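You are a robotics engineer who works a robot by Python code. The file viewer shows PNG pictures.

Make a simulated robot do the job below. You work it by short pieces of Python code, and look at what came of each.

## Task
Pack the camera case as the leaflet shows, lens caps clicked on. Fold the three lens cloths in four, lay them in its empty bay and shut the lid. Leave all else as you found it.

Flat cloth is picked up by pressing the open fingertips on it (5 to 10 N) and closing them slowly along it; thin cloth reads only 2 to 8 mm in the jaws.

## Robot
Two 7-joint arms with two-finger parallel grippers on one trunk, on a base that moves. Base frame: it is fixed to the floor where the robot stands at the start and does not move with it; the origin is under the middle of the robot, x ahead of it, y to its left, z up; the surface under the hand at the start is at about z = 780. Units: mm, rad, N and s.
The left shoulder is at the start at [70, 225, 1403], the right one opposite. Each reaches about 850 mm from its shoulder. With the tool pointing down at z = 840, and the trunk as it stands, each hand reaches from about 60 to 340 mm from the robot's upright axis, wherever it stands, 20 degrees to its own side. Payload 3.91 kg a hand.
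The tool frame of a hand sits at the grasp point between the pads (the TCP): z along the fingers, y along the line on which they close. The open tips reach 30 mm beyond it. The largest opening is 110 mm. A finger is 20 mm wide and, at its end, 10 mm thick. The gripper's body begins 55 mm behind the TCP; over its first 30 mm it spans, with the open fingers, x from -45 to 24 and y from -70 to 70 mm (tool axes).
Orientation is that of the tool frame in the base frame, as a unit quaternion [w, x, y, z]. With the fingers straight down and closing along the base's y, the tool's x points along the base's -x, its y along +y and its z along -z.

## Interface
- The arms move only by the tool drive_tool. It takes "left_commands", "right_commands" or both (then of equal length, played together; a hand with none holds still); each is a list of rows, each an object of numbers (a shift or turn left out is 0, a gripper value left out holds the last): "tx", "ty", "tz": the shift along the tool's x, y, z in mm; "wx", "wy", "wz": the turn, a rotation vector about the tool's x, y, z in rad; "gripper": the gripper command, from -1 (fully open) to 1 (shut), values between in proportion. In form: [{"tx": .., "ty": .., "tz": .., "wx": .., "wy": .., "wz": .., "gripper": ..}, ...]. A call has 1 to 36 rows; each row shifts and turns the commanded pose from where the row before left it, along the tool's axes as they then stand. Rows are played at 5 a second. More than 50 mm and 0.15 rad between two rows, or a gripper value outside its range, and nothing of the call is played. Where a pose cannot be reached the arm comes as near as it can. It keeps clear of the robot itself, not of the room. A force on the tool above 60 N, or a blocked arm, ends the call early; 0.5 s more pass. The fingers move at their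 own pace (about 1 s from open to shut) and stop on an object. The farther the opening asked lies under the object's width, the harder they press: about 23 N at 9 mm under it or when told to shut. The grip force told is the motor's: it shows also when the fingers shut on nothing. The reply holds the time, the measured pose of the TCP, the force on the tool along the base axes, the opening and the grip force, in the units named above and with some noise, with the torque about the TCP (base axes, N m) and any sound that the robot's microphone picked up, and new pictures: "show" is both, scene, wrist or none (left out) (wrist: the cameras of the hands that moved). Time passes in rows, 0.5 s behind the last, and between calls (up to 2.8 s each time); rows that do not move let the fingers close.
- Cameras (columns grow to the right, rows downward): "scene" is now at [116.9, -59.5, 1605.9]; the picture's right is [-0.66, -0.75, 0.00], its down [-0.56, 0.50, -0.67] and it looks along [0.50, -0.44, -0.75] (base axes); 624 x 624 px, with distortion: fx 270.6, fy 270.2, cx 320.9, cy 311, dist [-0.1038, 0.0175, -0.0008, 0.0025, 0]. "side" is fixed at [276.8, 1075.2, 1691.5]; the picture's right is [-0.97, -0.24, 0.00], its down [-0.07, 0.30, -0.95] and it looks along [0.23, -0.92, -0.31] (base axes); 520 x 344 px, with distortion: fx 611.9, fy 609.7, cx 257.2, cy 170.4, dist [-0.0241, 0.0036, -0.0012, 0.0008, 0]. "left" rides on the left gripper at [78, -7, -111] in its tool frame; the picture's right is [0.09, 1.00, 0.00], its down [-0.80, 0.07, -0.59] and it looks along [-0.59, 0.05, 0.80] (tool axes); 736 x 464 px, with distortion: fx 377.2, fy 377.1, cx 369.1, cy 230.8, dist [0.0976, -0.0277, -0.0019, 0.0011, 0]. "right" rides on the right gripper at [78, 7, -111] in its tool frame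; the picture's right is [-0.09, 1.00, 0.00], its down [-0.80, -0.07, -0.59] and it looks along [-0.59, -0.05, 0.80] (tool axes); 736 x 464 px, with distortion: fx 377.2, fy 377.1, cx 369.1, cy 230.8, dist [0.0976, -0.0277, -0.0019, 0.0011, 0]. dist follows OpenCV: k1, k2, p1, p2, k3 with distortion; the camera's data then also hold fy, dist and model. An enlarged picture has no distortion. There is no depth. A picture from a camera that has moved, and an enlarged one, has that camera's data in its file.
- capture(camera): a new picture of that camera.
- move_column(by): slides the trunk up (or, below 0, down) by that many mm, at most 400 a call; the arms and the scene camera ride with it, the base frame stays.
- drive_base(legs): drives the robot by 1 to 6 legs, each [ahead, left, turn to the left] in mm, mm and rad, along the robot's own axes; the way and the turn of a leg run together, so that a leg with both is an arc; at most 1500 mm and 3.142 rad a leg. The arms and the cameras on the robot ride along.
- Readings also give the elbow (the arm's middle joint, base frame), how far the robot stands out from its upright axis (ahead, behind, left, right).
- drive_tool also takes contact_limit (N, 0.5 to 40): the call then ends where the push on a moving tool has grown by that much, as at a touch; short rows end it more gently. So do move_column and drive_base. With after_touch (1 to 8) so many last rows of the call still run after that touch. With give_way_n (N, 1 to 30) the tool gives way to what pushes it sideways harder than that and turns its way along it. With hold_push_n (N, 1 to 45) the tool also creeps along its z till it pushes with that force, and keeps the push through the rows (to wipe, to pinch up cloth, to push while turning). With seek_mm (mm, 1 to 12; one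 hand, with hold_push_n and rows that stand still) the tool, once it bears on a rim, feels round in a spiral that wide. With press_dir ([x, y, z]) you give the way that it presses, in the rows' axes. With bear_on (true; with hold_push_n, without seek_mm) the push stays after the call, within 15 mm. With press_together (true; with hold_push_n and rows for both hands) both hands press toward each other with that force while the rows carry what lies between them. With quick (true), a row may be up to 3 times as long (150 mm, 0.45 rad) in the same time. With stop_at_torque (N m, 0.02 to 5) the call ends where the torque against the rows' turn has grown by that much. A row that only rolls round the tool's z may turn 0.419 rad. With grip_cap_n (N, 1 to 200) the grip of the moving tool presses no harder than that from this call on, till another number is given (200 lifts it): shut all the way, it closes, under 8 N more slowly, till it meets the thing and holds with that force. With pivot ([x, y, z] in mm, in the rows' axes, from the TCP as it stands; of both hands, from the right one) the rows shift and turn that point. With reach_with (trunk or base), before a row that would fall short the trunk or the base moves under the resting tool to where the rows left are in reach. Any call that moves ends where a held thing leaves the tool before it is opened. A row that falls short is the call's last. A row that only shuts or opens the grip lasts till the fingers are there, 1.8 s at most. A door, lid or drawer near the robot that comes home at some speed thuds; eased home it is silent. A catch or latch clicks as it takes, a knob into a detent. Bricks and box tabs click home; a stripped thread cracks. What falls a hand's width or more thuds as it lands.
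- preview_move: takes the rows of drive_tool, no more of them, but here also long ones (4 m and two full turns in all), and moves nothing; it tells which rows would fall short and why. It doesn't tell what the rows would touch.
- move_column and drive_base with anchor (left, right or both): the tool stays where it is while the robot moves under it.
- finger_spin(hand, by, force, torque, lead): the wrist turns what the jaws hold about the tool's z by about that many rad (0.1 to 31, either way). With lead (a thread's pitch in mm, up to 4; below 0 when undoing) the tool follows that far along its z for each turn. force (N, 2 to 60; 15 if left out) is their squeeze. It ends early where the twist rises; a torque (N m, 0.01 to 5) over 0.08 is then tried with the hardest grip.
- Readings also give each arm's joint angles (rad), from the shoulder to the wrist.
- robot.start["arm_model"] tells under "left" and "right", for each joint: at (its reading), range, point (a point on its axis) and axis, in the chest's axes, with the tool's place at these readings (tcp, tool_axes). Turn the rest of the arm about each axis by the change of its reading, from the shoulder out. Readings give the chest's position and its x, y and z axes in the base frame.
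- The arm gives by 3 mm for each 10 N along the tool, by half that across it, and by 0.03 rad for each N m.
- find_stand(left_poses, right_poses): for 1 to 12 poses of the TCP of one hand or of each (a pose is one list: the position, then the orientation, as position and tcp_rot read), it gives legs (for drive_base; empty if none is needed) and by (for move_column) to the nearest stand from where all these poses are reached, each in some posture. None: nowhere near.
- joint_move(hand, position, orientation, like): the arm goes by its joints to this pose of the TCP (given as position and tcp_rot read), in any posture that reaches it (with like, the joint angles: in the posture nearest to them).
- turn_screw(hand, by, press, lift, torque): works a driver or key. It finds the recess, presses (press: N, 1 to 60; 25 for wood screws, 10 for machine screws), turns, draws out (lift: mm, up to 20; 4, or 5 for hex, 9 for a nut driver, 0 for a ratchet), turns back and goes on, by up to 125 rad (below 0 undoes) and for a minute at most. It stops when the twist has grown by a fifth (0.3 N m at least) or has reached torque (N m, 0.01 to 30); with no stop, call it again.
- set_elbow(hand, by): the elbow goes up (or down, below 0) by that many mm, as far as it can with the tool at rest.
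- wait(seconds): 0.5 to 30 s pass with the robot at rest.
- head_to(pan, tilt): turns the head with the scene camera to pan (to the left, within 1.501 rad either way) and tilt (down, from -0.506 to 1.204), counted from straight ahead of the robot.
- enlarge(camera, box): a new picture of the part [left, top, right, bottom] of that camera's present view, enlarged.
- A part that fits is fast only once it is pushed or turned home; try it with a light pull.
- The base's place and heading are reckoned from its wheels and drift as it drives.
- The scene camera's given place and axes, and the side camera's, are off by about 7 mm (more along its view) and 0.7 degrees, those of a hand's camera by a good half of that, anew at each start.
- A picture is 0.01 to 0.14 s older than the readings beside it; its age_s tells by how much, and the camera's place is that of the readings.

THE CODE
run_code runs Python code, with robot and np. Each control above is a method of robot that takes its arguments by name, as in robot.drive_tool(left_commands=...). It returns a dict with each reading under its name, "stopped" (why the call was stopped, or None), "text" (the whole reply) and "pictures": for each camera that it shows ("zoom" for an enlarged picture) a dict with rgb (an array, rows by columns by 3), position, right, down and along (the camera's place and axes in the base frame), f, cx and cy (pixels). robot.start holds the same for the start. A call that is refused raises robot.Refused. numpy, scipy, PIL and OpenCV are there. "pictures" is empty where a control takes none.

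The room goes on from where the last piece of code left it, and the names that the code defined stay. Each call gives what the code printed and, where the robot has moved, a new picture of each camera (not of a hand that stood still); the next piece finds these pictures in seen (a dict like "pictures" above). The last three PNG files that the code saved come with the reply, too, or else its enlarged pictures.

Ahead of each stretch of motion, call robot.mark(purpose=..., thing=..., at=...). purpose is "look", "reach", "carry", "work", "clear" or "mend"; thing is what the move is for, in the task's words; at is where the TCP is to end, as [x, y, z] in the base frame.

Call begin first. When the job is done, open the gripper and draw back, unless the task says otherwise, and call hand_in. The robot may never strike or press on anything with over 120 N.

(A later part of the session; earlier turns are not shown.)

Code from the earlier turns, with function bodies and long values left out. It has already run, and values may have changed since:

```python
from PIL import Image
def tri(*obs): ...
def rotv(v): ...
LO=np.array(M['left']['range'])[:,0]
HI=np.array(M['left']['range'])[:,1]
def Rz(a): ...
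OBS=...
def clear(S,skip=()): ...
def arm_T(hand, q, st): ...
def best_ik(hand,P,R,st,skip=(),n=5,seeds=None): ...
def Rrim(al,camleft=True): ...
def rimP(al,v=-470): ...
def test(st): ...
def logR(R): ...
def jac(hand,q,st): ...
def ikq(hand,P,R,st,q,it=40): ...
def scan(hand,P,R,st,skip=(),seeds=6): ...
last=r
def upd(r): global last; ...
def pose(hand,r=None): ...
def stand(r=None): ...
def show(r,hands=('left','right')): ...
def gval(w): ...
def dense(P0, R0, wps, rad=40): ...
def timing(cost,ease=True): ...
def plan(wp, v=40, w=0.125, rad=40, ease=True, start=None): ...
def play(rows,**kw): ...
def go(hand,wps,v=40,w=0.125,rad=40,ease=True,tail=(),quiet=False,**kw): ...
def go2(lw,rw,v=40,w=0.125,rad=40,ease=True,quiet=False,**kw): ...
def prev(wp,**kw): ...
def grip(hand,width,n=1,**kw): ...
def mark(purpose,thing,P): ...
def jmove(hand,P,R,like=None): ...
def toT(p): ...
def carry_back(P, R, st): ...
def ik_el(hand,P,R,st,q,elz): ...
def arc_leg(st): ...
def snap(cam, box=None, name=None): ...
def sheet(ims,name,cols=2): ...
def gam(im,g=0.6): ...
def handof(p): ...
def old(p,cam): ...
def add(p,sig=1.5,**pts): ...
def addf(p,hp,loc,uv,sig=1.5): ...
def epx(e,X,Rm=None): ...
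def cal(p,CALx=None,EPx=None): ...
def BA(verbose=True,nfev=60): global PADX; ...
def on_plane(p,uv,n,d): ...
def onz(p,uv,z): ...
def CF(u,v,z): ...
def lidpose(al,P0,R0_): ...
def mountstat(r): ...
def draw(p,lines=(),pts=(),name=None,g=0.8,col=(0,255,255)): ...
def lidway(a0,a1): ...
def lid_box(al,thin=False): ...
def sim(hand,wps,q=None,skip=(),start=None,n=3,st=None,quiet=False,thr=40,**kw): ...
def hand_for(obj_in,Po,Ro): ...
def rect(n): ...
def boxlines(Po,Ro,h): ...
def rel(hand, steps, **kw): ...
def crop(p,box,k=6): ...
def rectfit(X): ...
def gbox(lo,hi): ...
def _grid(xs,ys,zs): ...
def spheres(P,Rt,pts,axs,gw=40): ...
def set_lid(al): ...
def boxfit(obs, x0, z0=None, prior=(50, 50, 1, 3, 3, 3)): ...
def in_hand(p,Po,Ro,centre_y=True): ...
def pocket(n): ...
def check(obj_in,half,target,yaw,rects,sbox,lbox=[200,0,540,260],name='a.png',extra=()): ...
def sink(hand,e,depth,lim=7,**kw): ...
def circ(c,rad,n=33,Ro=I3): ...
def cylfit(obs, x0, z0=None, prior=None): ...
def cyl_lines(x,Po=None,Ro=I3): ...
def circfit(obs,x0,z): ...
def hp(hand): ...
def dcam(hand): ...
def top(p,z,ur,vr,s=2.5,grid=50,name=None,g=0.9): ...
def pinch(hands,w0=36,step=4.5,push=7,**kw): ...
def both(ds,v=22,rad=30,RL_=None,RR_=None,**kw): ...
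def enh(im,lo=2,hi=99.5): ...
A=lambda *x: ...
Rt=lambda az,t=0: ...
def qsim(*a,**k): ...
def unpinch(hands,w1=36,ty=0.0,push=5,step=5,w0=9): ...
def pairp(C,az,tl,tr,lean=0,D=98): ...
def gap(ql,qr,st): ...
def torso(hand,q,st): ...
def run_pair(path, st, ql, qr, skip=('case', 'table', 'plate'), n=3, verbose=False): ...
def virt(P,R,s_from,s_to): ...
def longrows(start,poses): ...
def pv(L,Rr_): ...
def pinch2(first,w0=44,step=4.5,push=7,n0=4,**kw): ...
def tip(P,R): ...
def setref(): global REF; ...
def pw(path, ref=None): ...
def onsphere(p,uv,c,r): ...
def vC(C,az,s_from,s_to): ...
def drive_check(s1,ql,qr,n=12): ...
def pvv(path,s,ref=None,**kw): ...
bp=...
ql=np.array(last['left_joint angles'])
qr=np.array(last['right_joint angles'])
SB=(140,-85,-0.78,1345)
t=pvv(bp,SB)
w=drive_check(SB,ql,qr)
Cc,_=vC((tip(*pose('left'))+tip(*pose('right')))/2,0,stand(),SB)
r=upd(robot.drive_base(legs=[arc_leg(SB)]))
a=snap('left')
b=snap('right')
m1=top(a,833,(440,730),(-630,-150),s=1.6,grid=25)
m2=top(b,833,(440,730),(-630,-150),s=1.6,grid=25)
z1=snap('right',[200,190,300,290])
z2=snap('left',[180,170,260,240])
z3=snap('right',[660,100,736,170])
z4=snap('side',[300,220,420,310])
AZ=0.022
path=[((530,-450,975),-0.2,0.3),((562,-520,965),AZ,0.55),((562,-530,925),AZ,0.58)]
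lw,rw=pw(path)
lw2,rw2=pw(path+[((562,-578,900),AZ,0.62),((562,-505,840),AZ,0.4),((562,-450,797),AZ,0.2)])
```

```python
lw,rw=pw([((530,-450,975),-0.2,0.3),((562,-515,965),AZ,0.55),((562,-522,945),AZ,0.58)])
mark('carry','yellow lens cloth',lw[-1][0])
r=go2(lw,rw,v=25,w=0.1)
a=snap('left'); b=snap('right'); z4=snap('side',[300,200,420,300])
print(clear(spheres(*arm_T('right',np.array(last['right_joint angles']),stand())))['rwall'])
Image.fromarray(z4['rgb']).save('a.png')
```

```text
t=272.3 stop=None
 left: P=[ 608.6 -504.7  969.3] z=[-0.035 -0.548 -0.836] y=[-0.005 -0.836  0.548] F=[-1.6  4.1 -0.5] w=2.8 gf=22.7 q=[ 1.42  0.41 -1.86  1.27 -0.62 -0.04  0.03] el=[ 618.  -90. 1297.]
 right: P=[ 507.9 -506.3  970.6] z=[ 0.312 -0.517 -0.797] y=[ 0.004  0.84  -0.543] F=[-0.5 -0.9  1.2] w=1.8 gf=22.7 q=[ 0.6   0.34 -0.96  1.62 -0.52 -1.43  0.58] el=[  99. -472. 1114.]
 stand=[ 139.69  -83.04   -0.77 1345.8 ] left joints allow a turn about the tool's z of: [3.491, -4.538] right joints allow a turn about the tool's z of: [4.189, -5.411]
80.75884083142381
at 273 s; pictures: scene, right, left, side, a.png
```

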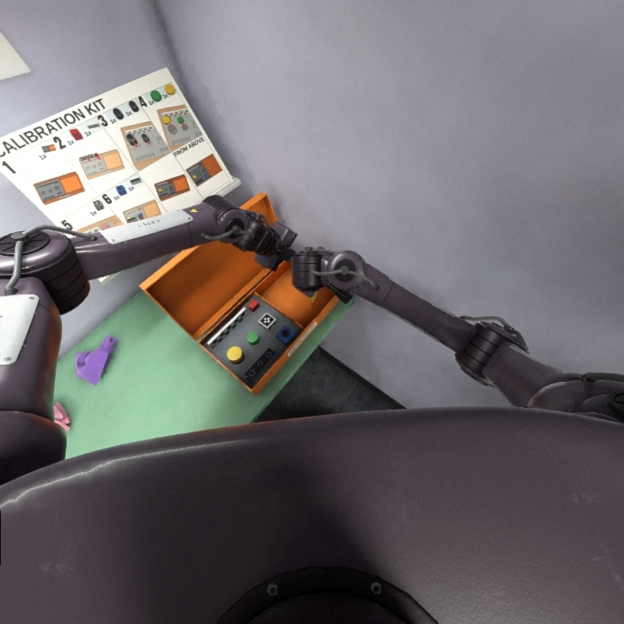

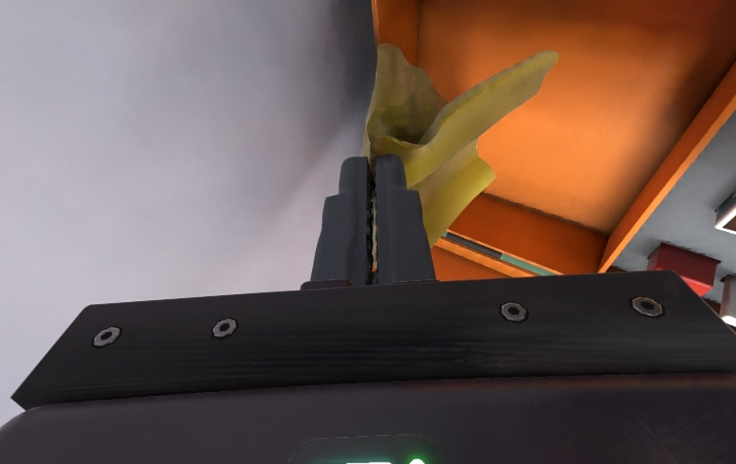

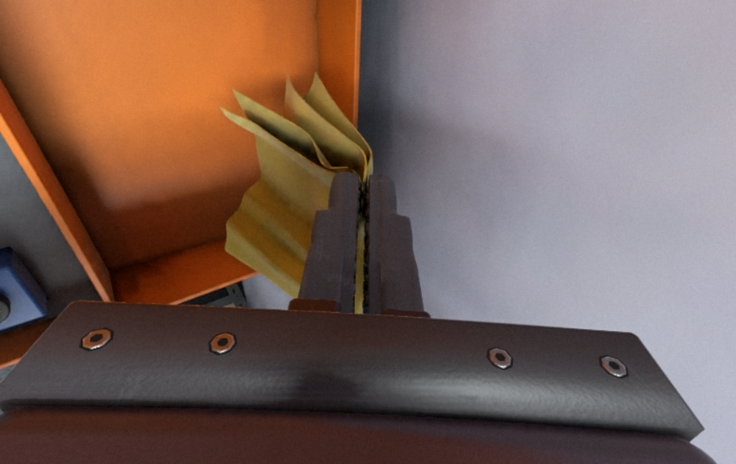

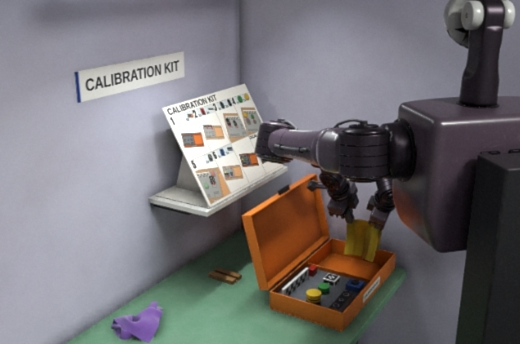

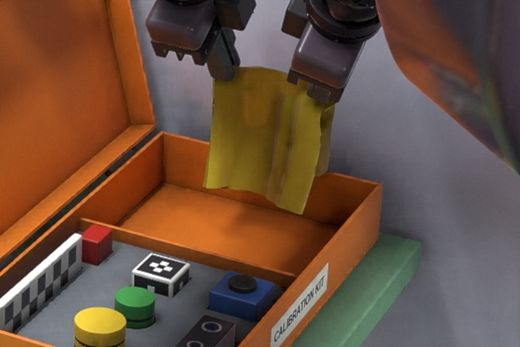

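```python
Tl=tip(*pose('left')); Tr=tip(*pose('right')); print(Tl.round(),Tr.round())
for uv in [(557,53),(380,45)]: print('near',[onsphere(b,uv,Tr,r) for r in (100,110)])
for uv in [(220,108),(234,90),(288,78),(316,72)]: print('far',[onsphere(a,uv,Tl,r) for r in (100,110)])
print(tri((cal(b),(557,53)),(cal(a),(225,248))), tri((cal(b),(495,177)),(cal(a),(220,108))))
m1=top(a,833,(440,730),(-630,-380),s=2,grid=25); m2=top(b,833,(440,730),(-630,-380),s=2,grid=25)
sheet([m1,m2],'a.png')
```

```text
[ 608. -521.  944.] [ 517. -522.  947.]
near [array([ 506., -482.,  856.]), array([ 513., -484.,  844.])]
near [array([ 518., -570.,  859.]), array([ 523., -576.,  851.])]
far [array([ 614., -493.,  849.]), array([ 609., -495.,  837.])]
far [array([ 622., -502.,  847.]), array([ 618., -505.,  836.])]
far [array([ 625., -532.,  846.]), array([ 621., -536.,  836.])]
far [array([ 628., -548.,  850.]), array([ 625., -553.,  840.])]
(array([ 514.6, -483.1,  840.1]), [1.0, 1.0]) (array([ 608.9, -496.2,  836.3]), [0.6, 0.6])
at 273 s; pictures: a.png
```

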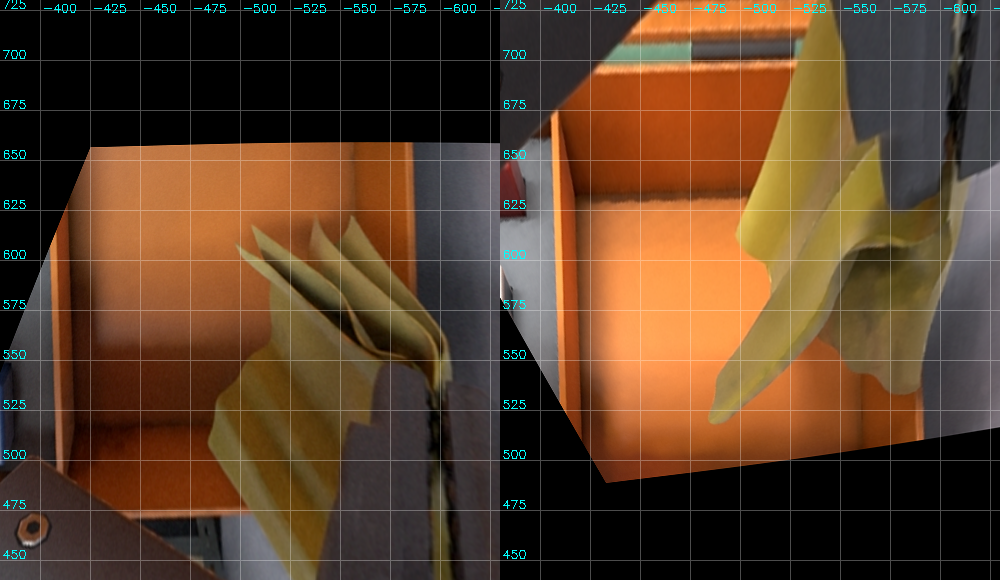

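```python
Rlid=OBS['lid'][2]
OBS['tab']=(OBS['lidT'][0]+Rlid@A(-20,0,2),(9,32,4),Rlid)
path=[((545,-420,975),AZ,0.3),((545,-335,968),AZ,0.15),((545,-335,918),AZ,0.15),((552,-440,905),AZ,0.15),((560,-505,860),AZ,0.18),((562,-535,815),AZ,0.2),((562,-545,797),AZ,0.2)]
lw,rw=pw(path); prev({'left':lw,'right':rw},v=25,w=0.1,rad=25)
qsim('left',lw,thr=60,skip=('case','table')); qsim('right',rw,thr=60,skip=('case','table'))
```

```text
21 rows: left hand would fall short: row 19, 20, 21 (row 19: joint 3 at its end (1 is at the shoulder); short by 8.0 mm and 0.0 rad; the last pose is in reach with the trunk moved by -50.0 mm; with reach_with the robot looks for a place from which the rows are in reach)
short: 2 ('short at 11 [ 608. -531.  839.] 108', 'short at 12 [ 608. -538.  825.] 148', 148) 13 rows {'lid': (37, 10), 'rwall': (-18, 12), 'lidT': (38, 8), 'tab': (25, 0)} jm 0.0 q [ 1.13 -0.35 -2.57  0.03 -0.14  0.92  0.84] el [ 443. -221. 1213.]
short: 0  13 rows {'rwall': (24, 12)} jm 0.33 q [ 0.48  0.16 -0.64  1.09 -0.49 -0.99  0.28] el [ 117. -426. 1090.]
at 273 s; pictures: scene, side
```

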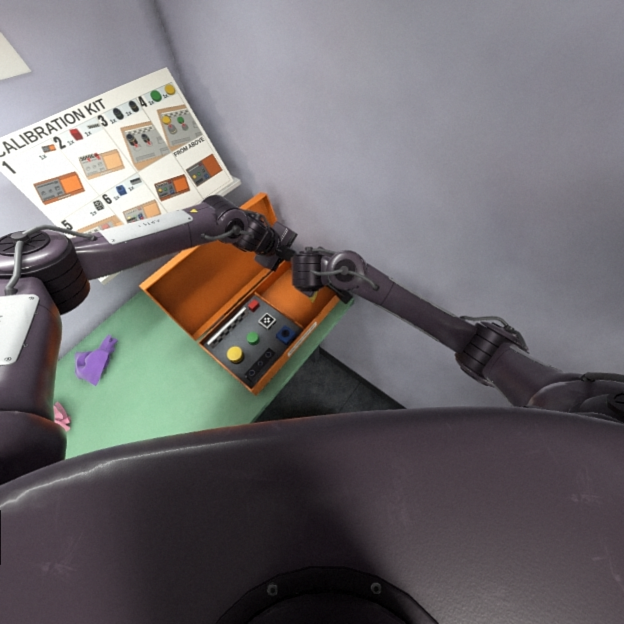

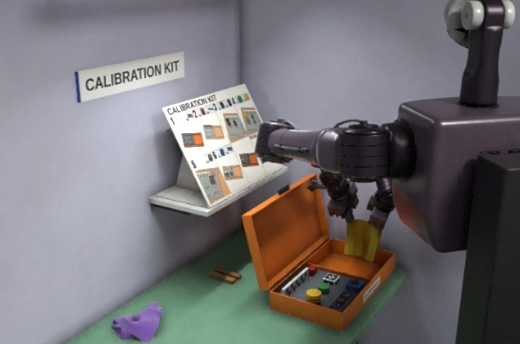

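```python
st=stand()
tailp=[((552,-440,905),AZ,0.2),((560,-505,860),AZ,0.22),((562,-535,815),AZ,0.22),((562,-545,795),AZ,0.22),((562,-562,792),AZ,0.22)]
for dz in (50,70,90):
    s=(st[0],st[1],st[2],st[3]-dz)
    pth=[((545,-420,975-dz),AZ,0.3),((545,-335,918),AZ,0.2)]+tailp
    print(dz,pvv(pth,s,v=25,w=0.1,rad=25))
    L,R_=pw(pth); Pl,Rl=pose('left'); Pr,Rr=pose('right')
    qsim('left',L,st=s,start=(Pl-A(0,0,dz),Rl),thr=45,skip=('case','table')); qsim('right',R_,st=s,start=(Pr-A(0,0,dz),Rr),thr=45,skip=('case','table'))
```

```text
50 (19, 'left : row 18, 19 (row 18: joint 3 at its end ; short by 17.0 mm and 0.0 rad; the last pose is in reach with the trunk moved by -50.0 mm')
short: 2 ('short at 10 [ 608. -540.  824.] 92', 'short at 11 [ 608. -555.  820.] 154', 154) 12 rows {'lid': (33, 9), 'rwall': (-1, 10), 'lidT': (36, 0), 'tab': (24, 1)} jm 0.0 q [ 1.33 -0.2  -2.57  0.42 -0.11  0.79  0.9 ] el [ 499. -214. 1209.]
short: 0  12 rows {'rwall': (9, 11)} jm 0.33 q [ 0.47  0.16 -0.53  1.2  -0.57 -1.11  0.26] el [ 114. -426. 1039.]
70 (19, 'left : row 18, 19 (row 18: joint 3 at its end ; short by 8.0 mm and 0.0 rad; the last pose is in reach with the trunk moved by -50.0 mm')
short: 2 ('short at 10 [ 608. -540.  824.] 29', 'short at 11 [ 608. -555.  820.] 143', 143) 12 rows {'lid': (33, 9), 'rwall': (-10, 11), 'lidR': (44, 11), 'lidT': (39, 7), 'tab': (24, 6)} jm 0.0 q [ 1.26 -0.27 -2.57  0.19 -0.2   0.92  0.82] el [ 474. -221. 1172.]
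short: 0  12 rows {'rwall': (9, 11)} jm 0.28 q [ 0.45  0.14 -0.47  1.26 -0.6  -1.17  0.24] el [ 114. -419. 1016.]
90 (19, 'left : row 19 (row 19: joint 3 at its end ; short by 10.0 mm and 0.0 rad')
short: 1 ('short at 11 [ 608. -555.  820.] 79', 'short at 11 [ 608. -555.  820.] 79', 79) 12 rows {'lid': (24, 10), 'rwall': (-11, 11), 'lidR': (42, 11), 'lidT': (39, 7), 'tab': (25, 6)} jm 0.0 q [ 1.28 -0.32 -2.57  0.19 -0.39  0.89  0.62] el [ 463. -230. 1161.]
short: 0  12 rows {'rwall': (9, 11)} jm 0.22 q [ 0.43  0.12 -0.41  1.31 -0.62 -1.24  0.22] el [ 117. -413.  994.]
at 273 s; pictures: scene, side
```

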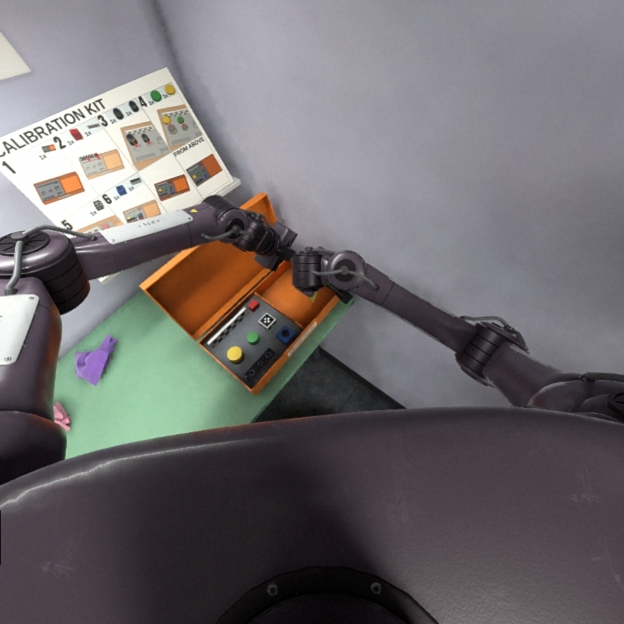

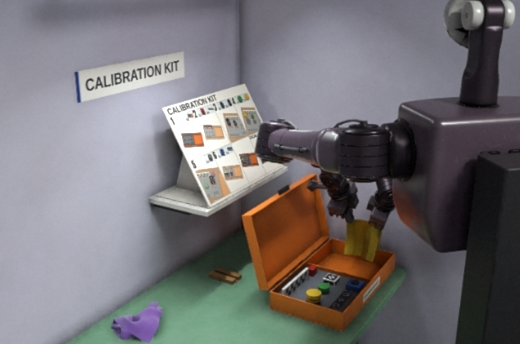

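```python
pth=[((545,-335,965),AZ,0.2),((545,-335,918),AZ,0.2)]+tailp
ql=np.array(last['left_joint angles']); qr=np.array(last['right_joint angles'])
def sim2(L,R_,s,ql,qr,skip=('case','table','plate'),n=4):
    w={'jm':9,'err':0}; 
    for h,X,q in (('left',L,ql),('right',R_,qr)):
        p0,r0=arm_T(h,q,s)[:2]
        for x in X:
            for f in np.linspace(0,1,n+1)[1:]:
                q,e=ikq(h,p0*(1-f)+x[0]*f,r0@rotv(f*logR(r0.T@x[1])),s,q); w['err']=max(w['err'],round(e)); w['jm']=min(w['jm'],round(float(np.minimum(q-LO,HI-q).min()),2))
                a_=arm_T(h,q,s); w[h[0]+'elv']=min(w.get(h[0]+'elv',999),round(a_[2][3][1]))
                for k,v in clear(spheres(*a_),skip).items():
                    if v<w.get(h[0]+k,30): w[h[0]+k]=round(v)
            p0,r0=x[:2]
        w[h[0]+'q4']=round(float(q[3]),2)
    return w
for s in [(u,v,hd,cz) for u,v in ((170,-110),(200,-110),(170,-140),(200,-140)) for hd in (-0.77,-0.92) for cz in (1345,1300)]:
    L,R_=pw(pth); print(s,pvv(pth,s,v=30,w=0.1,rad=25),sim2(L,R_,s,ql,qr))
```

```text
(170, -110, -0.77, 1345) (19, 'left : row 19 (row 19: joint 3 at its end ; short by 13.0 mm and 0.0 rad') {'jm': 0.0, 'err': 128, 'lelv': -242, 'llidT': 26, 'ltab': 11, 'llid': 23, 'lrwall': -11, 'lq4': 0.19, 'relv': -464, 'rrwall': 9, 'rq4': 1.23}
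(170, -110, -0.77, 1300) (19, 'every row is in reach') {'jm': 0.09, 'err': 0, 'lelv': -252, 'llidT': 14, 'ltab': 1, 'llid': 23, 'lrwall': 13, 'lq4': 0.18, 'relv': -459, 'rrwall': 9, 'rq4': 1.37}
(170, -110, -0.92, 1345) (21, 'every row is in reach') {'jm': 0.32, 'err': 0, 'lelv': -259, 'ltab': 24, 'llid': 23, 'lrwall': 13, 'lq4': 0.46, 'relv': -452, 'rrwall': 9, 'rq4': 1.06}
(170, -110, -0.92, 1300) (21, 'every row is in reach') {'jm': 0.18, 'err': 0, 'lelv': -245, 'ltab': 24, 'llid': 23, 'lrwall': 13, 'lq4': 0.73, 'relv': -447, 'rrwall': 9, 'rq4': 1.21}
(200, -110, -0.77, 1345) (19, 'every row is in reach') {'jm': 0.0, 'err': 32, 'lelv': -247, 'llidT': 11, 'ltab': 0, 'llid': 23, 'lrwall': 3, 'lq4': 0.19, 'relv': -464, 'rrwall': 9, 'rq4': 1.34}
(200, -110, -0.77, 1300) (19, 'every row is in reach') {'jm': 0.14, 'err': 0, 'lelv': -245, 'llid': 15, 'llidT': -8, 'ltab': -17, 'lrwall': 13, 'lq4': 0.41, 'relv': -458, 'rrwall': 9, 'rq4': 1.48}
(200, -110, -0.92, 1345) (21, 'every row is in reach') {'jm': 0.3, 'err': 0, 'lelv': -254, 'ltab': 24, 'llid': 23, 'lrwall': 12, 'lq4': 0.61, 'relv': -451, 'rrwall': 9, 'rq4': 1.19}
(200, -110, -0.92, 1300) (21, 'every row is in reach') {'jm': 0.16, 'err': 0, 'lelv': -244, 'ltab': 24, 'llid': 23, 'lrwall': 13, 'lq4': 0.83, 'relv': -445, 'rrwall': 9, 'rq4': 1.33}
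(170, -140, -0.77, 1345) (20, 'every row is in reach') {'jm': 0.18, 'err': 0, 'lelv': -265, 'llidT': 26, 'ltab': 22, 'llid': 23, 'lrwall': 12, 'lq4': 0.27, 'relv': -493, 'rrwall': 9, 'rq4': 1.29}
(170, -140, -0.77, 1300) (20, 'every row is in reach') {'jm': 0.14, 'err': 0, 'lelv': -246, 'llidT': 15, 'ltab': 14, 'llid': 23, 'lrwall': 12, 'lq4': 0.64, 'relv': -487, 'rrwall': 9, 'rq4': 1.43}
(170, -140, -0.92, 1345) (22, 'every row is in reach') {'jm': 0.3, 'err': 0, 'lelv': -258, 'ltab': 24, 'llid': 23, 'lrwall': 13, 'lq4': 0.77, 'relv': -481, 'rrwall': 9, 'rq4': 1.13}
(170, -140, -0.92, 1300) (22, 'every row is in reach') {'jm': 0.17, 'err': 0, 'lelv': -247, 'ltab': 24, 'llid': 23, 'lrwall': 13, 'lq4': 0.95, 'relv': -475, 'rrwall': 9, 'rq4': 1.27}
(200, -140, -0.77, 1345) (20, 'every row is in reach') {'jm': 0.26, 'err': 0, 'lelv': -255, 'llidT': 11, 'ltab': 13, 'llid': 23, 'lrwall': 13, 'lq4': 0.51, 'relv': -493, 'rrwall': 9, 'rq4': 1.4}
(200, -140, -0.77, 1300) (20, 'every row is in reach') {'jm': 0.12, 'err': 0, 'lelv': -243, 'llid': 16, 'llidT': -8, 'ltab': 0, 'lrwall': 13, 'lq4': 0.76, 'relv': -487, 'rrwall': 9, 'rq4': 1.53}
(200, -140, -0.92, 1345) (22, 'every row is in reach') {'jm': 0.28, 'err': 0, 'lelv': -257, 'ltab': 24, 'llid': 23, 'lrwall': 13, 'lq4': 0.86, 'relv': -480, 'rrwall': 9, 'rq4': 1.25}
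(200, -140, -0.92, 1300) (22, 'every row is in reach') {'jm': 0.14, 'err': 0, 'lelv': -248, 'ltab': 24, 'llid': 23, 'lrwall': 13, 'lq4': 1.03, 'relv': -474, 'rrwall': 9, 'rq4': 1.39}
at 273 s; pictures: scene, side
```

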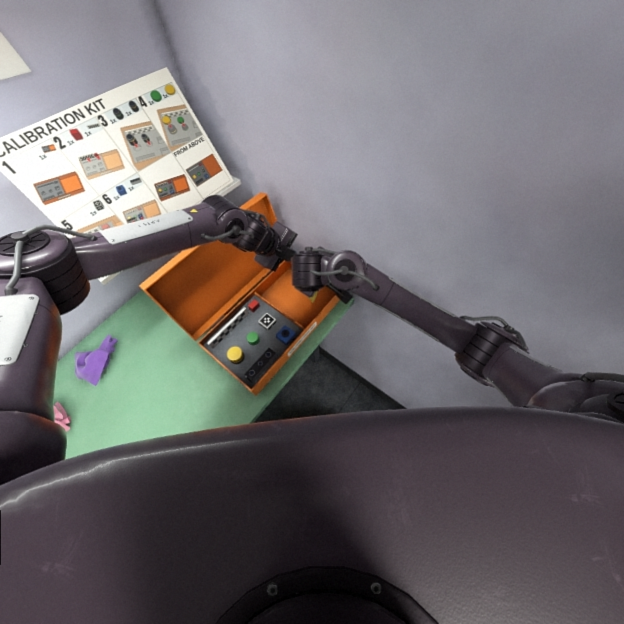

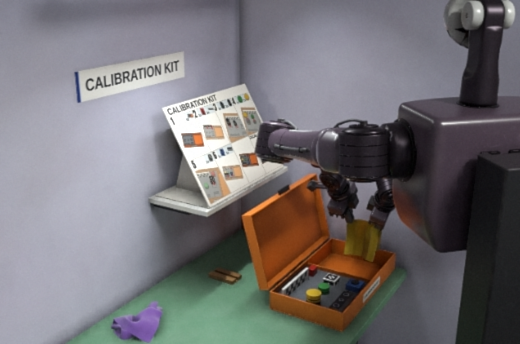

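```python
SB=(190,-130,-0.92,1345)
mark('carry','yellow lens cloth',pose('left')[0])
r=upd(robot.drive_base(legs=[arc_leg(SB)],anchor='both')); show(r)
a=snap('left'); b=snap('right')
m1=top(a,833,(440,730),(-630,-380),s=2,grid=25); m2=top(b,833,(440,730),(-630,-380),s=2,grid=25)
sheet([m1,m2],'a.png')
path=[((548,-430,972),AZ,0.35),((543,-335,968),AZ,0.25),((545,-335,918),AZ,0.22),((552,-440,905),AZ,0.22),((560,-505,860),AZ,0.25),((562,-530,825),AZ,0.25)]
lw,rw=pw(path); prev({'left':lw,'right':rw},v=25,w=0.1,rad=25)
print(sim2(lw,rw,stand(),np.array(last['left_joint angles']),np.array(last['right_joint angles'])))
```

```text
t=275.1 stop=None
 left: P=[ 612.3 -501.7  969.9] z=[-0.031 -0.548 -0.836] y=[ 0.007 -0.837  0.548] F=[-0.1  2.9 -0.8] w=2.8 gf=22.7 q=[ 1.43  0.78 -1.89  1.73 -0.58 -0.26  0.14] el=[ 706. -105. 1306.]
 right: P=[ 512.  -503.8  970.4] z=[ 0.31  -0.521 -0.796] y=[ 0.     0.837 -0.548] F=[ 0.8 -1.7 -0.6] w=1.8 gf=22.8 q=[ 0.59  0.27 -1.12  1.72 -0.5  -1.5   0.6 ] el=[ 110. -496. 1105.]
 stand=[ 188.95 -132.58   -0.92 1344.3 ]
19 rows: every row is in reach
{'jm': 0.27, 'err': 0, 'lelv': -214, 'ltab': 24, 'lq4': 1.14, 'relv': -478, 'rq4': 1.38}
at 276 s; pictures: scene, right, left, side, a.png
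```

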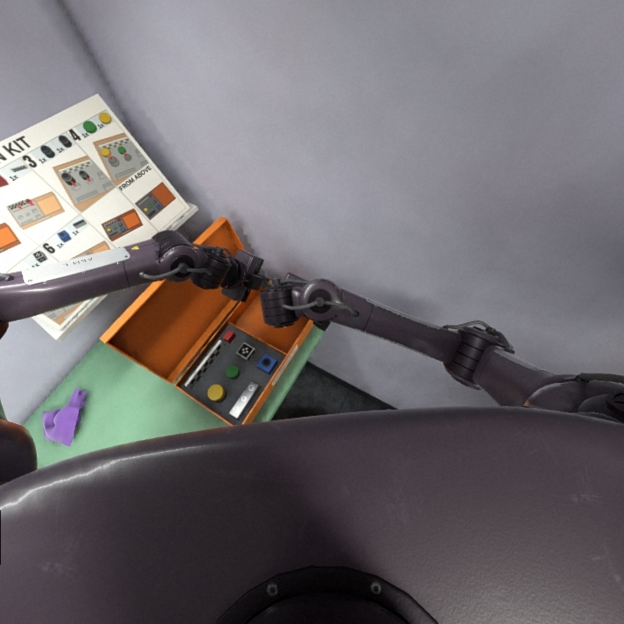

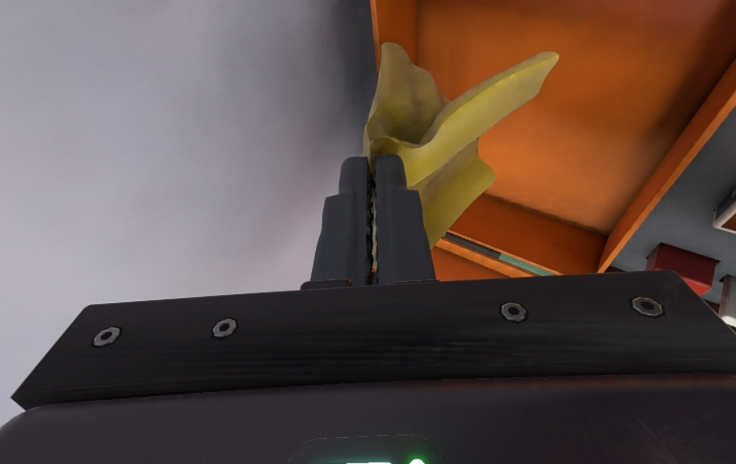

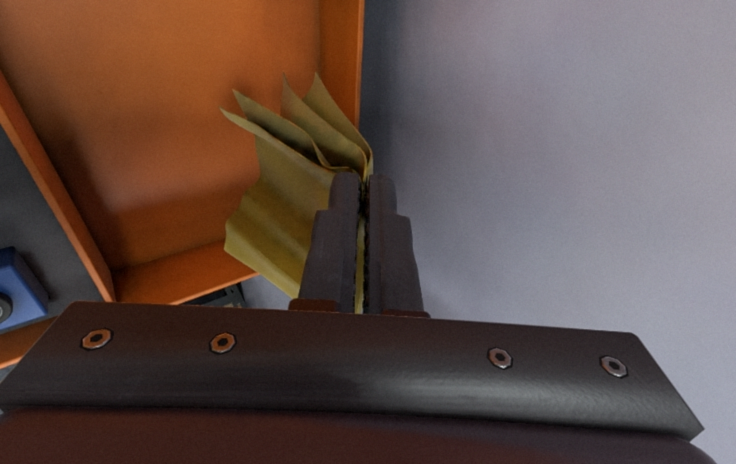

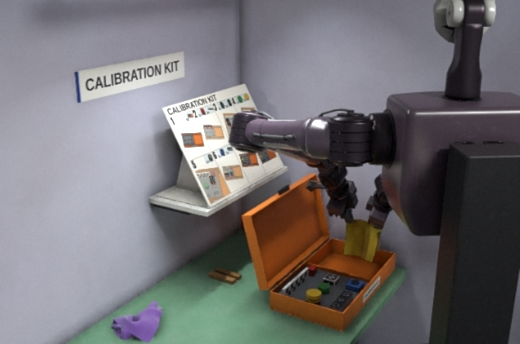

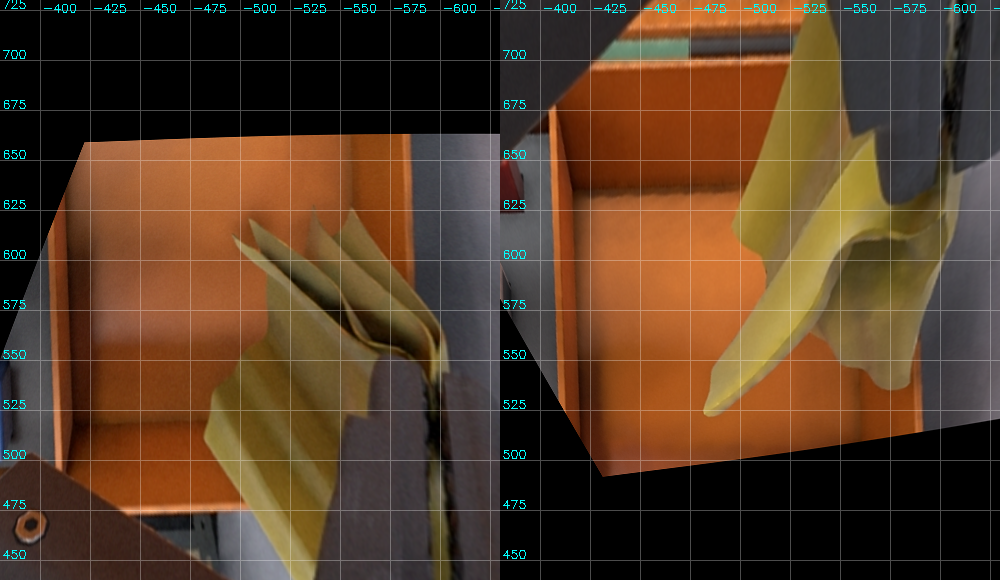

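```python
path=[((550,-430,972),AZ,0.35),((547,-335,968),AZ,0.25),((549,-335,918),AZ,0.22),((556,-440,905),AZ,0.22),((562,-478,880),AZ,0.24)]
lw,rw=pw(path)
mark('carry','yellow lens cloth',lw[-1][0])
r=go2(lw,rw,v=[28,28,20,20,20],w=0.1,rad=25)
a=snap('left'); b=snap('right'); z4=snap('side',[300,210,420,310])
Image.fromarray(z4['rgb']).save('a.png')
```

```text
t=280.1 stop=None
 left: P=[ 608.2 -470.8  908.2] z=[-0.041 -0.237 -0.971] y=[ 0.004 -0.971  0.237] F=[-1.1  2.3  0.3] w=2.8 gf=23.0 q=[ 1.4   0.59 -1.92  1.51 -0.87 -0.14  0.23] el=[ 688. -159. 1293.]
 right: P=[ 507.7 -473.1  908.7] z=[ 0.304 -0.224 -0.926] y=[ 0.005  0.972 -0.234] F=[1.8 1.2 0.8] w=1.8 gf=22.9 q=[ 0.29  0.14 -0.79  1.62 -0.53 -1.36  0.4 ] el=[  95. -418. 1062.]
 stand=[ 188.86 -132.61   -0.92 1344.4 ] left joints allow a turn about the tool's z of: [3.491, -3.142] right joints allow a turn about the tool's z of: [2.793, -5.411]
at 280 s; pictures: scene, right, left, side, a.png
```

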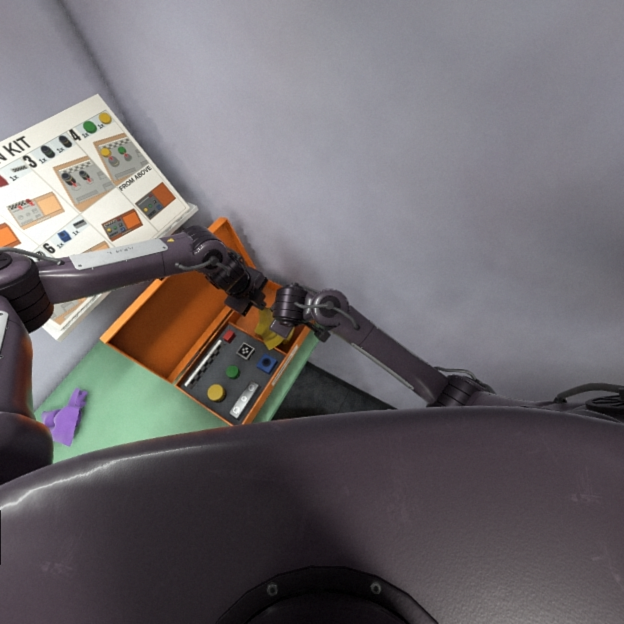

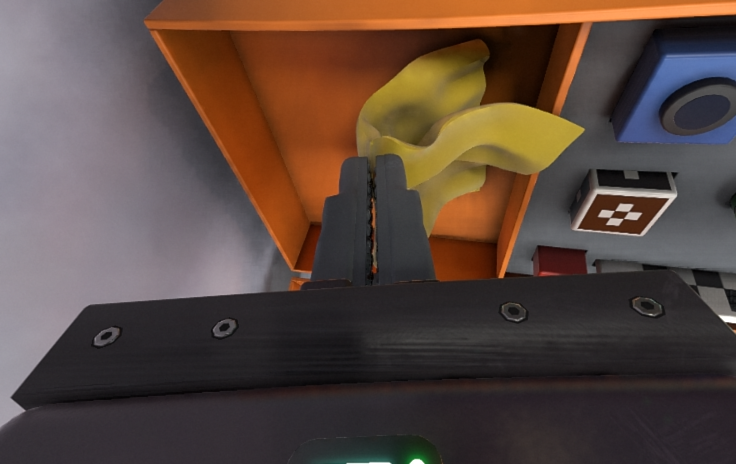

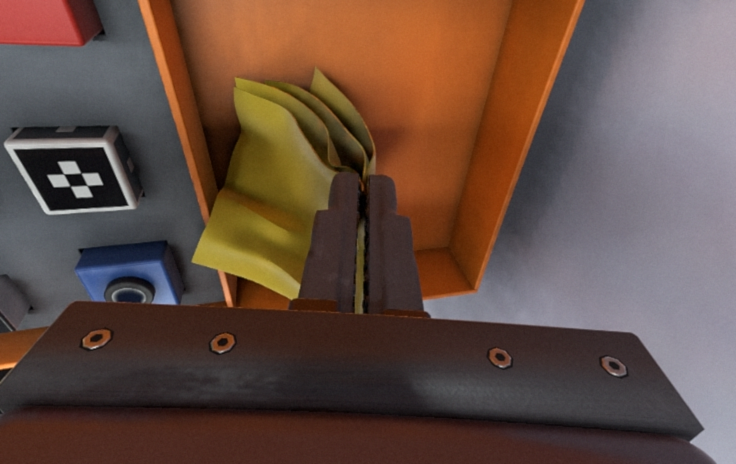

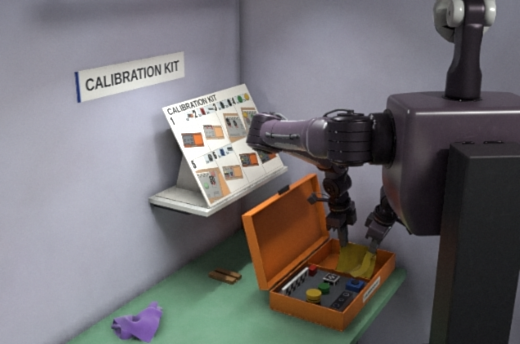

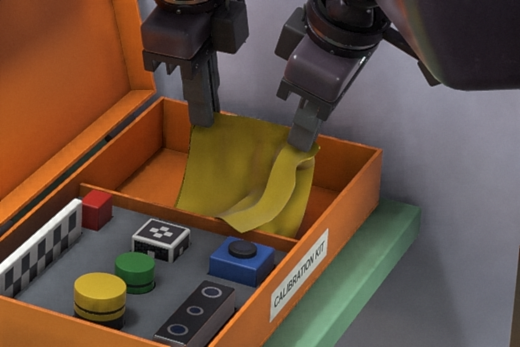

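```python
print(onz(a,(316,68),787),onz(a,(236,78),789),onz(b,(485,42),788))
path=[((563,-512,858),AZ,0.25),((564,-537,825),AZ,0.28),((564,-547,806),AZ,0.3)]
lw,rw=pw(path); print(sim2(lw,rw,stand(),np.array(last['left_joint angles']),np.array(last['right_joint angles'])))
mark('carry','yellow lens cloth',lw[-1][0])
r=go2(lw,rw,v=15,w=0.1,rad=25)
a=snap('left'); b=snap('right'); z4=snap('side',[300,210,420,310])
Image.fromarray(z4['rgb']).save('a.png')
```

```text
[ 629.9 -470.1  787. ] [ 624.1 -428.   789. ] [ 511.6 -442.8  788. ]
{'jm': 0.54, 'err': 0, 'lelv': -220, 'llid': 23, 'lq4': 1.04, 'relv': -461, 'rq4': 1.3}
t=282.4 stop=None
 left: P=[ 611.1 -537.8  833.2] z=[-0.041 -0.29  -0.956] y=[ 0.001 -0.957  0.291] F=[-2.2  1.9 -0.9] w=2.8 gf=23.1 q=[ 1.23  0.32 -1.94  1.05 -0.71 -0.05  0.1 ] el=[ 640. -217. 1242.]
 right: P=[ 509.3 -538.9  834.5] z=[ 0.304 -0.28  -0.911] y=[ 0.007  0.956 -0.292] F=[0.7 0.2 0.5] w=1.8 gf=22.8 q=[ 0.44  0.22 -0.95  1.34 -0.39 -1.08  0.37] el=[ 100. -461. 1082.]
 stand=[ 188.86 -132.61   -0.92 1344.4 ] left joints allow a turn about the tool's z of: [3.491, -4.887] right joints allow a turn about the tool's z of: [2.094, -5.061]
at 283 s; pictures: scene, right, left, side, a.png
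```

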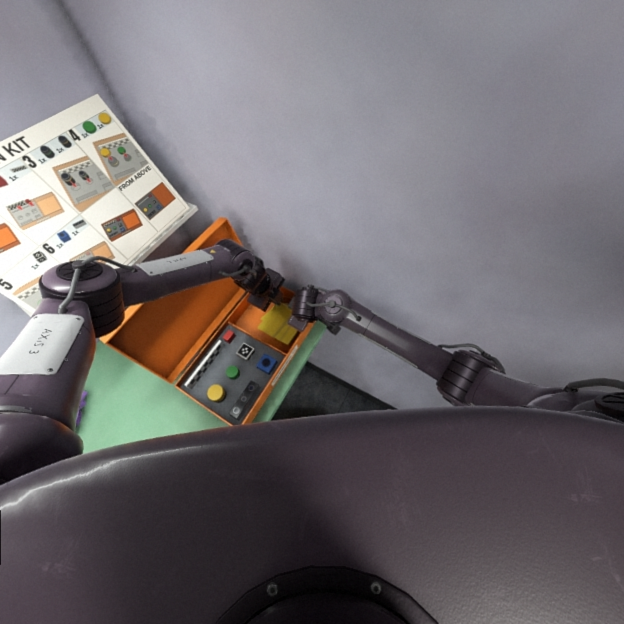

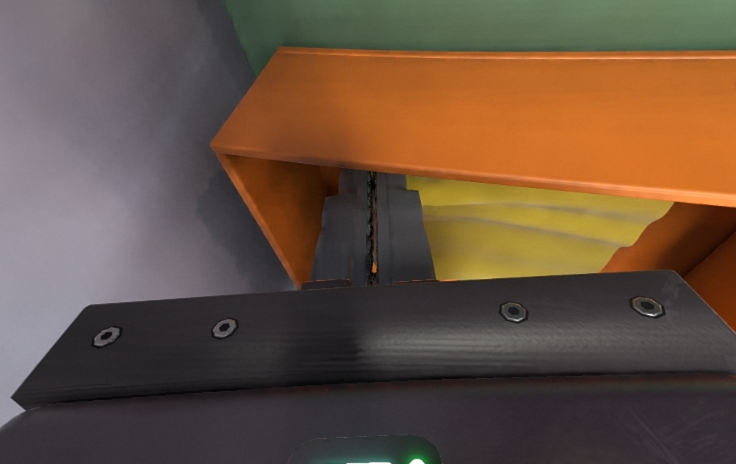

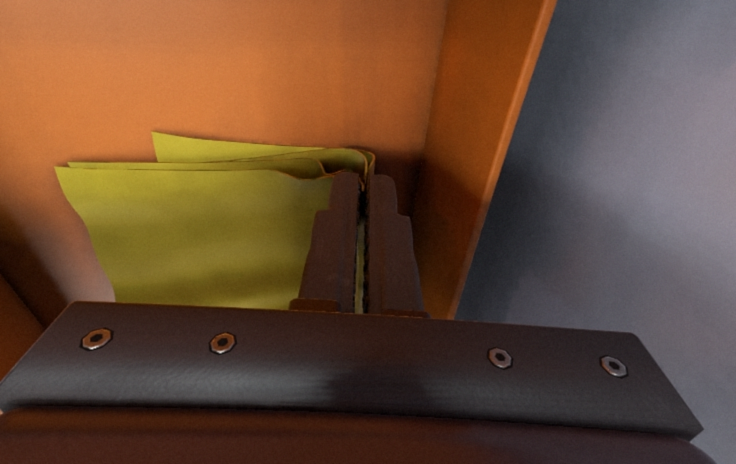

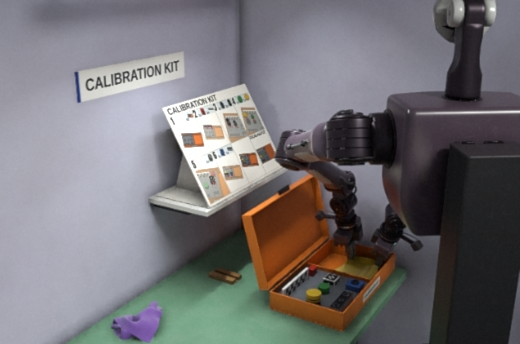

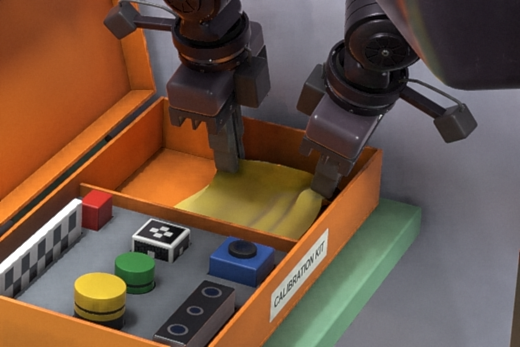

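```python
z1=snap('left',[130,100,410,240]); c=snap('scene',[245,285,315,355])
print(onz(a,(152,131),787),onz(a,(68,162),788),onz(a,(55,167),790))
sheet([gam(z1['rgb'],0.7),gam(c['rgb'],0.7),top(a,788,(470,700),(-600,-400),s=2.6,grid=25,g=0.7),top(c,788,(470,700),(-600,-400),s=2.6,grid=25,g=0.7)],'a.png')
```

```text
[ 632.6 -472.6  787. ] [ 622.4 -445.3  788. ] [ 621.8 -442.1  790. ]
at 283 s; pictures: a.png
```

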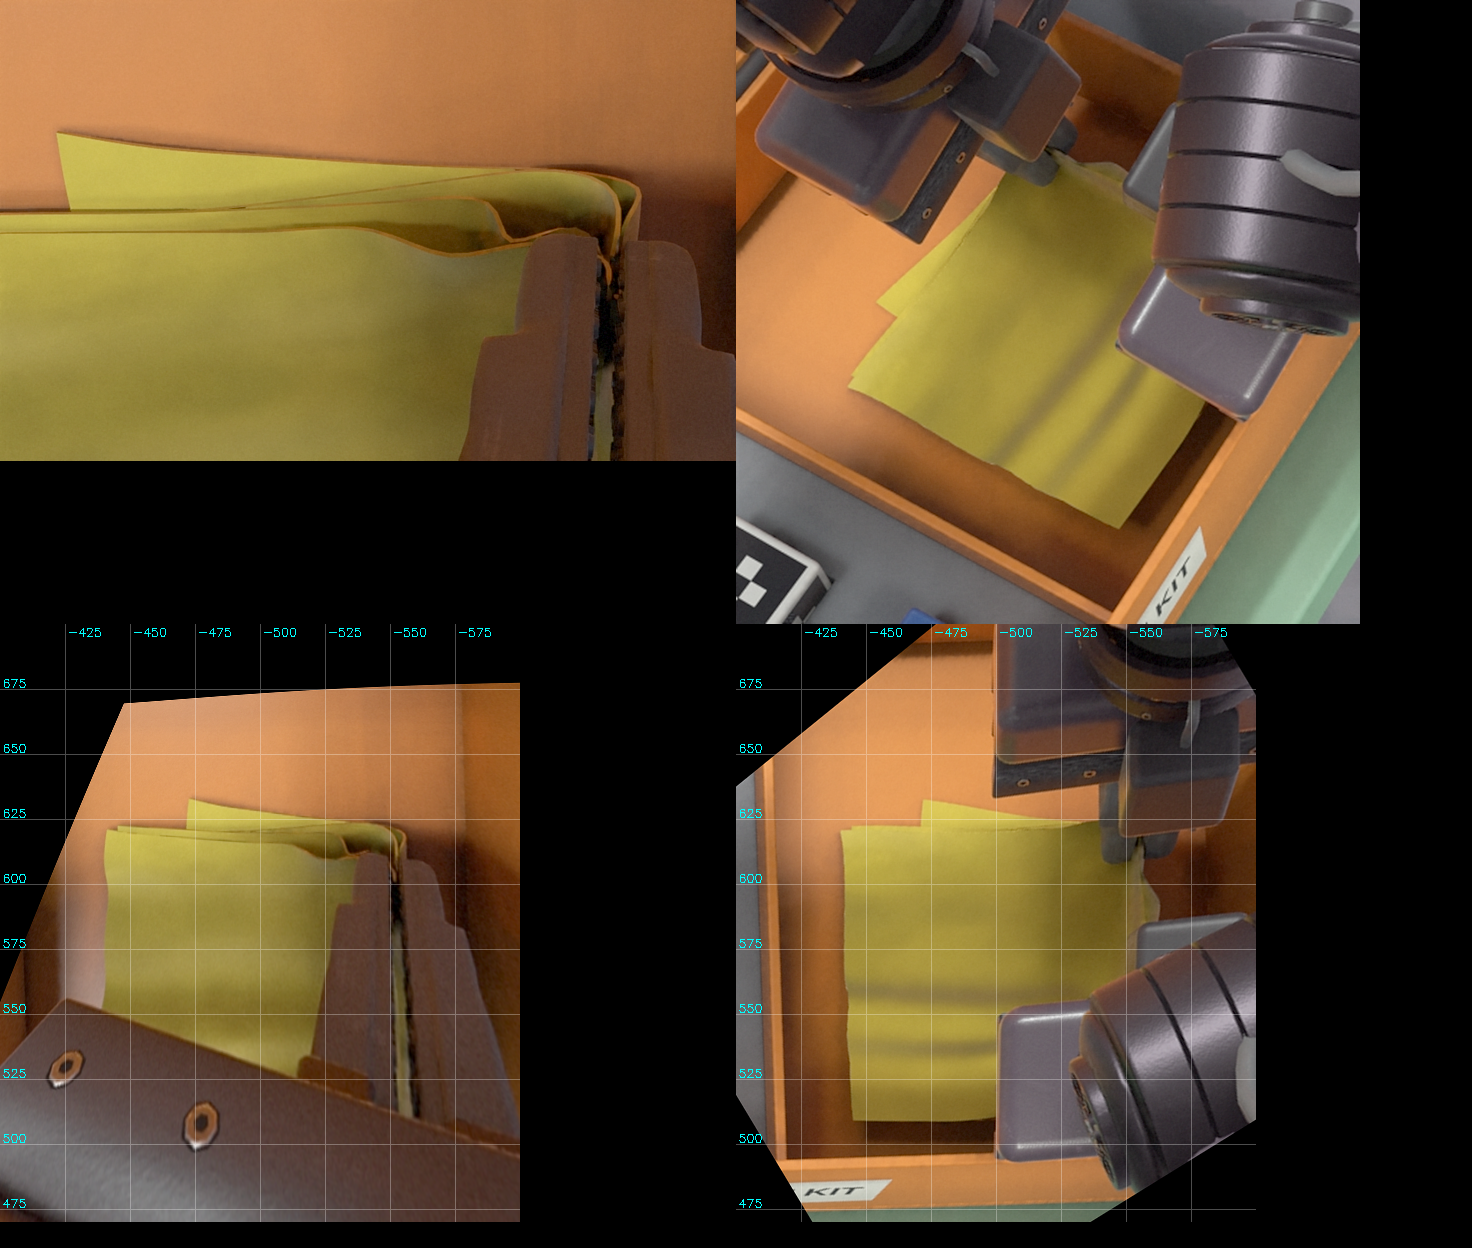

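```python
path=[((562,-520,855),AZ,0.27),((558,-470,897),AZ,0.24),((553,-392,906),AZ,0.2),((553,-385,890),AZ,0.2)]
lw,rw=pw(path); prev({'left':lw,'right':rw},v=22,w=0.1,rad=25); print(sim2(lw,rw,stand(),np.array(last['left_joint angles']),np.array(last['right_joint angles'])))
mark('mend','yellow lens cloth',lw[-1][0])
r=go2(lw,rw,v=22,w=0.1,rad=20)
a=snap('left'); b=snap('right'); z4=snap('side',[300,210,420,310])
sheet([top(a,788,(470,700),(-600,-340),s=2.6,grid=25,g=0.7),top(b,788,(470,700),(-600,-340),s=2.6,grid=25,g=0.7)],'a.png')
```

```text
11 rows: every row is in reach
{'jm': 0.48, 'err': 0, 'lelv': -213, 'ltab': 21, 'lq4': 1.82, 'relv': -461, 'rq4': 1.7}
t=285.3 stop=None
 left: P=[ 598.3 -377.5  918.4] z=[-0.04  -0.204 -0.978] y=[ 0.007 -0.979  0.204] F=[-0.8  3.1 -0.9] w=2.8 gf=23.0 q=[ 1.43  0.85 -1.97  1.84 -0.89 -0.24  0.26] el=[ 709.  -86. 1306.]
 right: P=[ 497.6 -380.   918. ] z=[ 0.302 -0.193 -0.933] y=[ 0.001  0.979 -0.202] F=[1.4 0.6 0.8] w=1.8 gf=23.4 q=[ 0.25  0.12 -0.97  1.74 -0.48 -1.46  0.54] el=[  91. -401. 1056.]
 stand=[ 188.89 -132.7    -0.92 1343.5 ] left joints allow a turn about the tool's z of: [3.491, -2.967] right joints allow a turn about the tool's z of: [3.491, -5.585]
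at 285 s; pictures: scene, right, left, side, a.png
```

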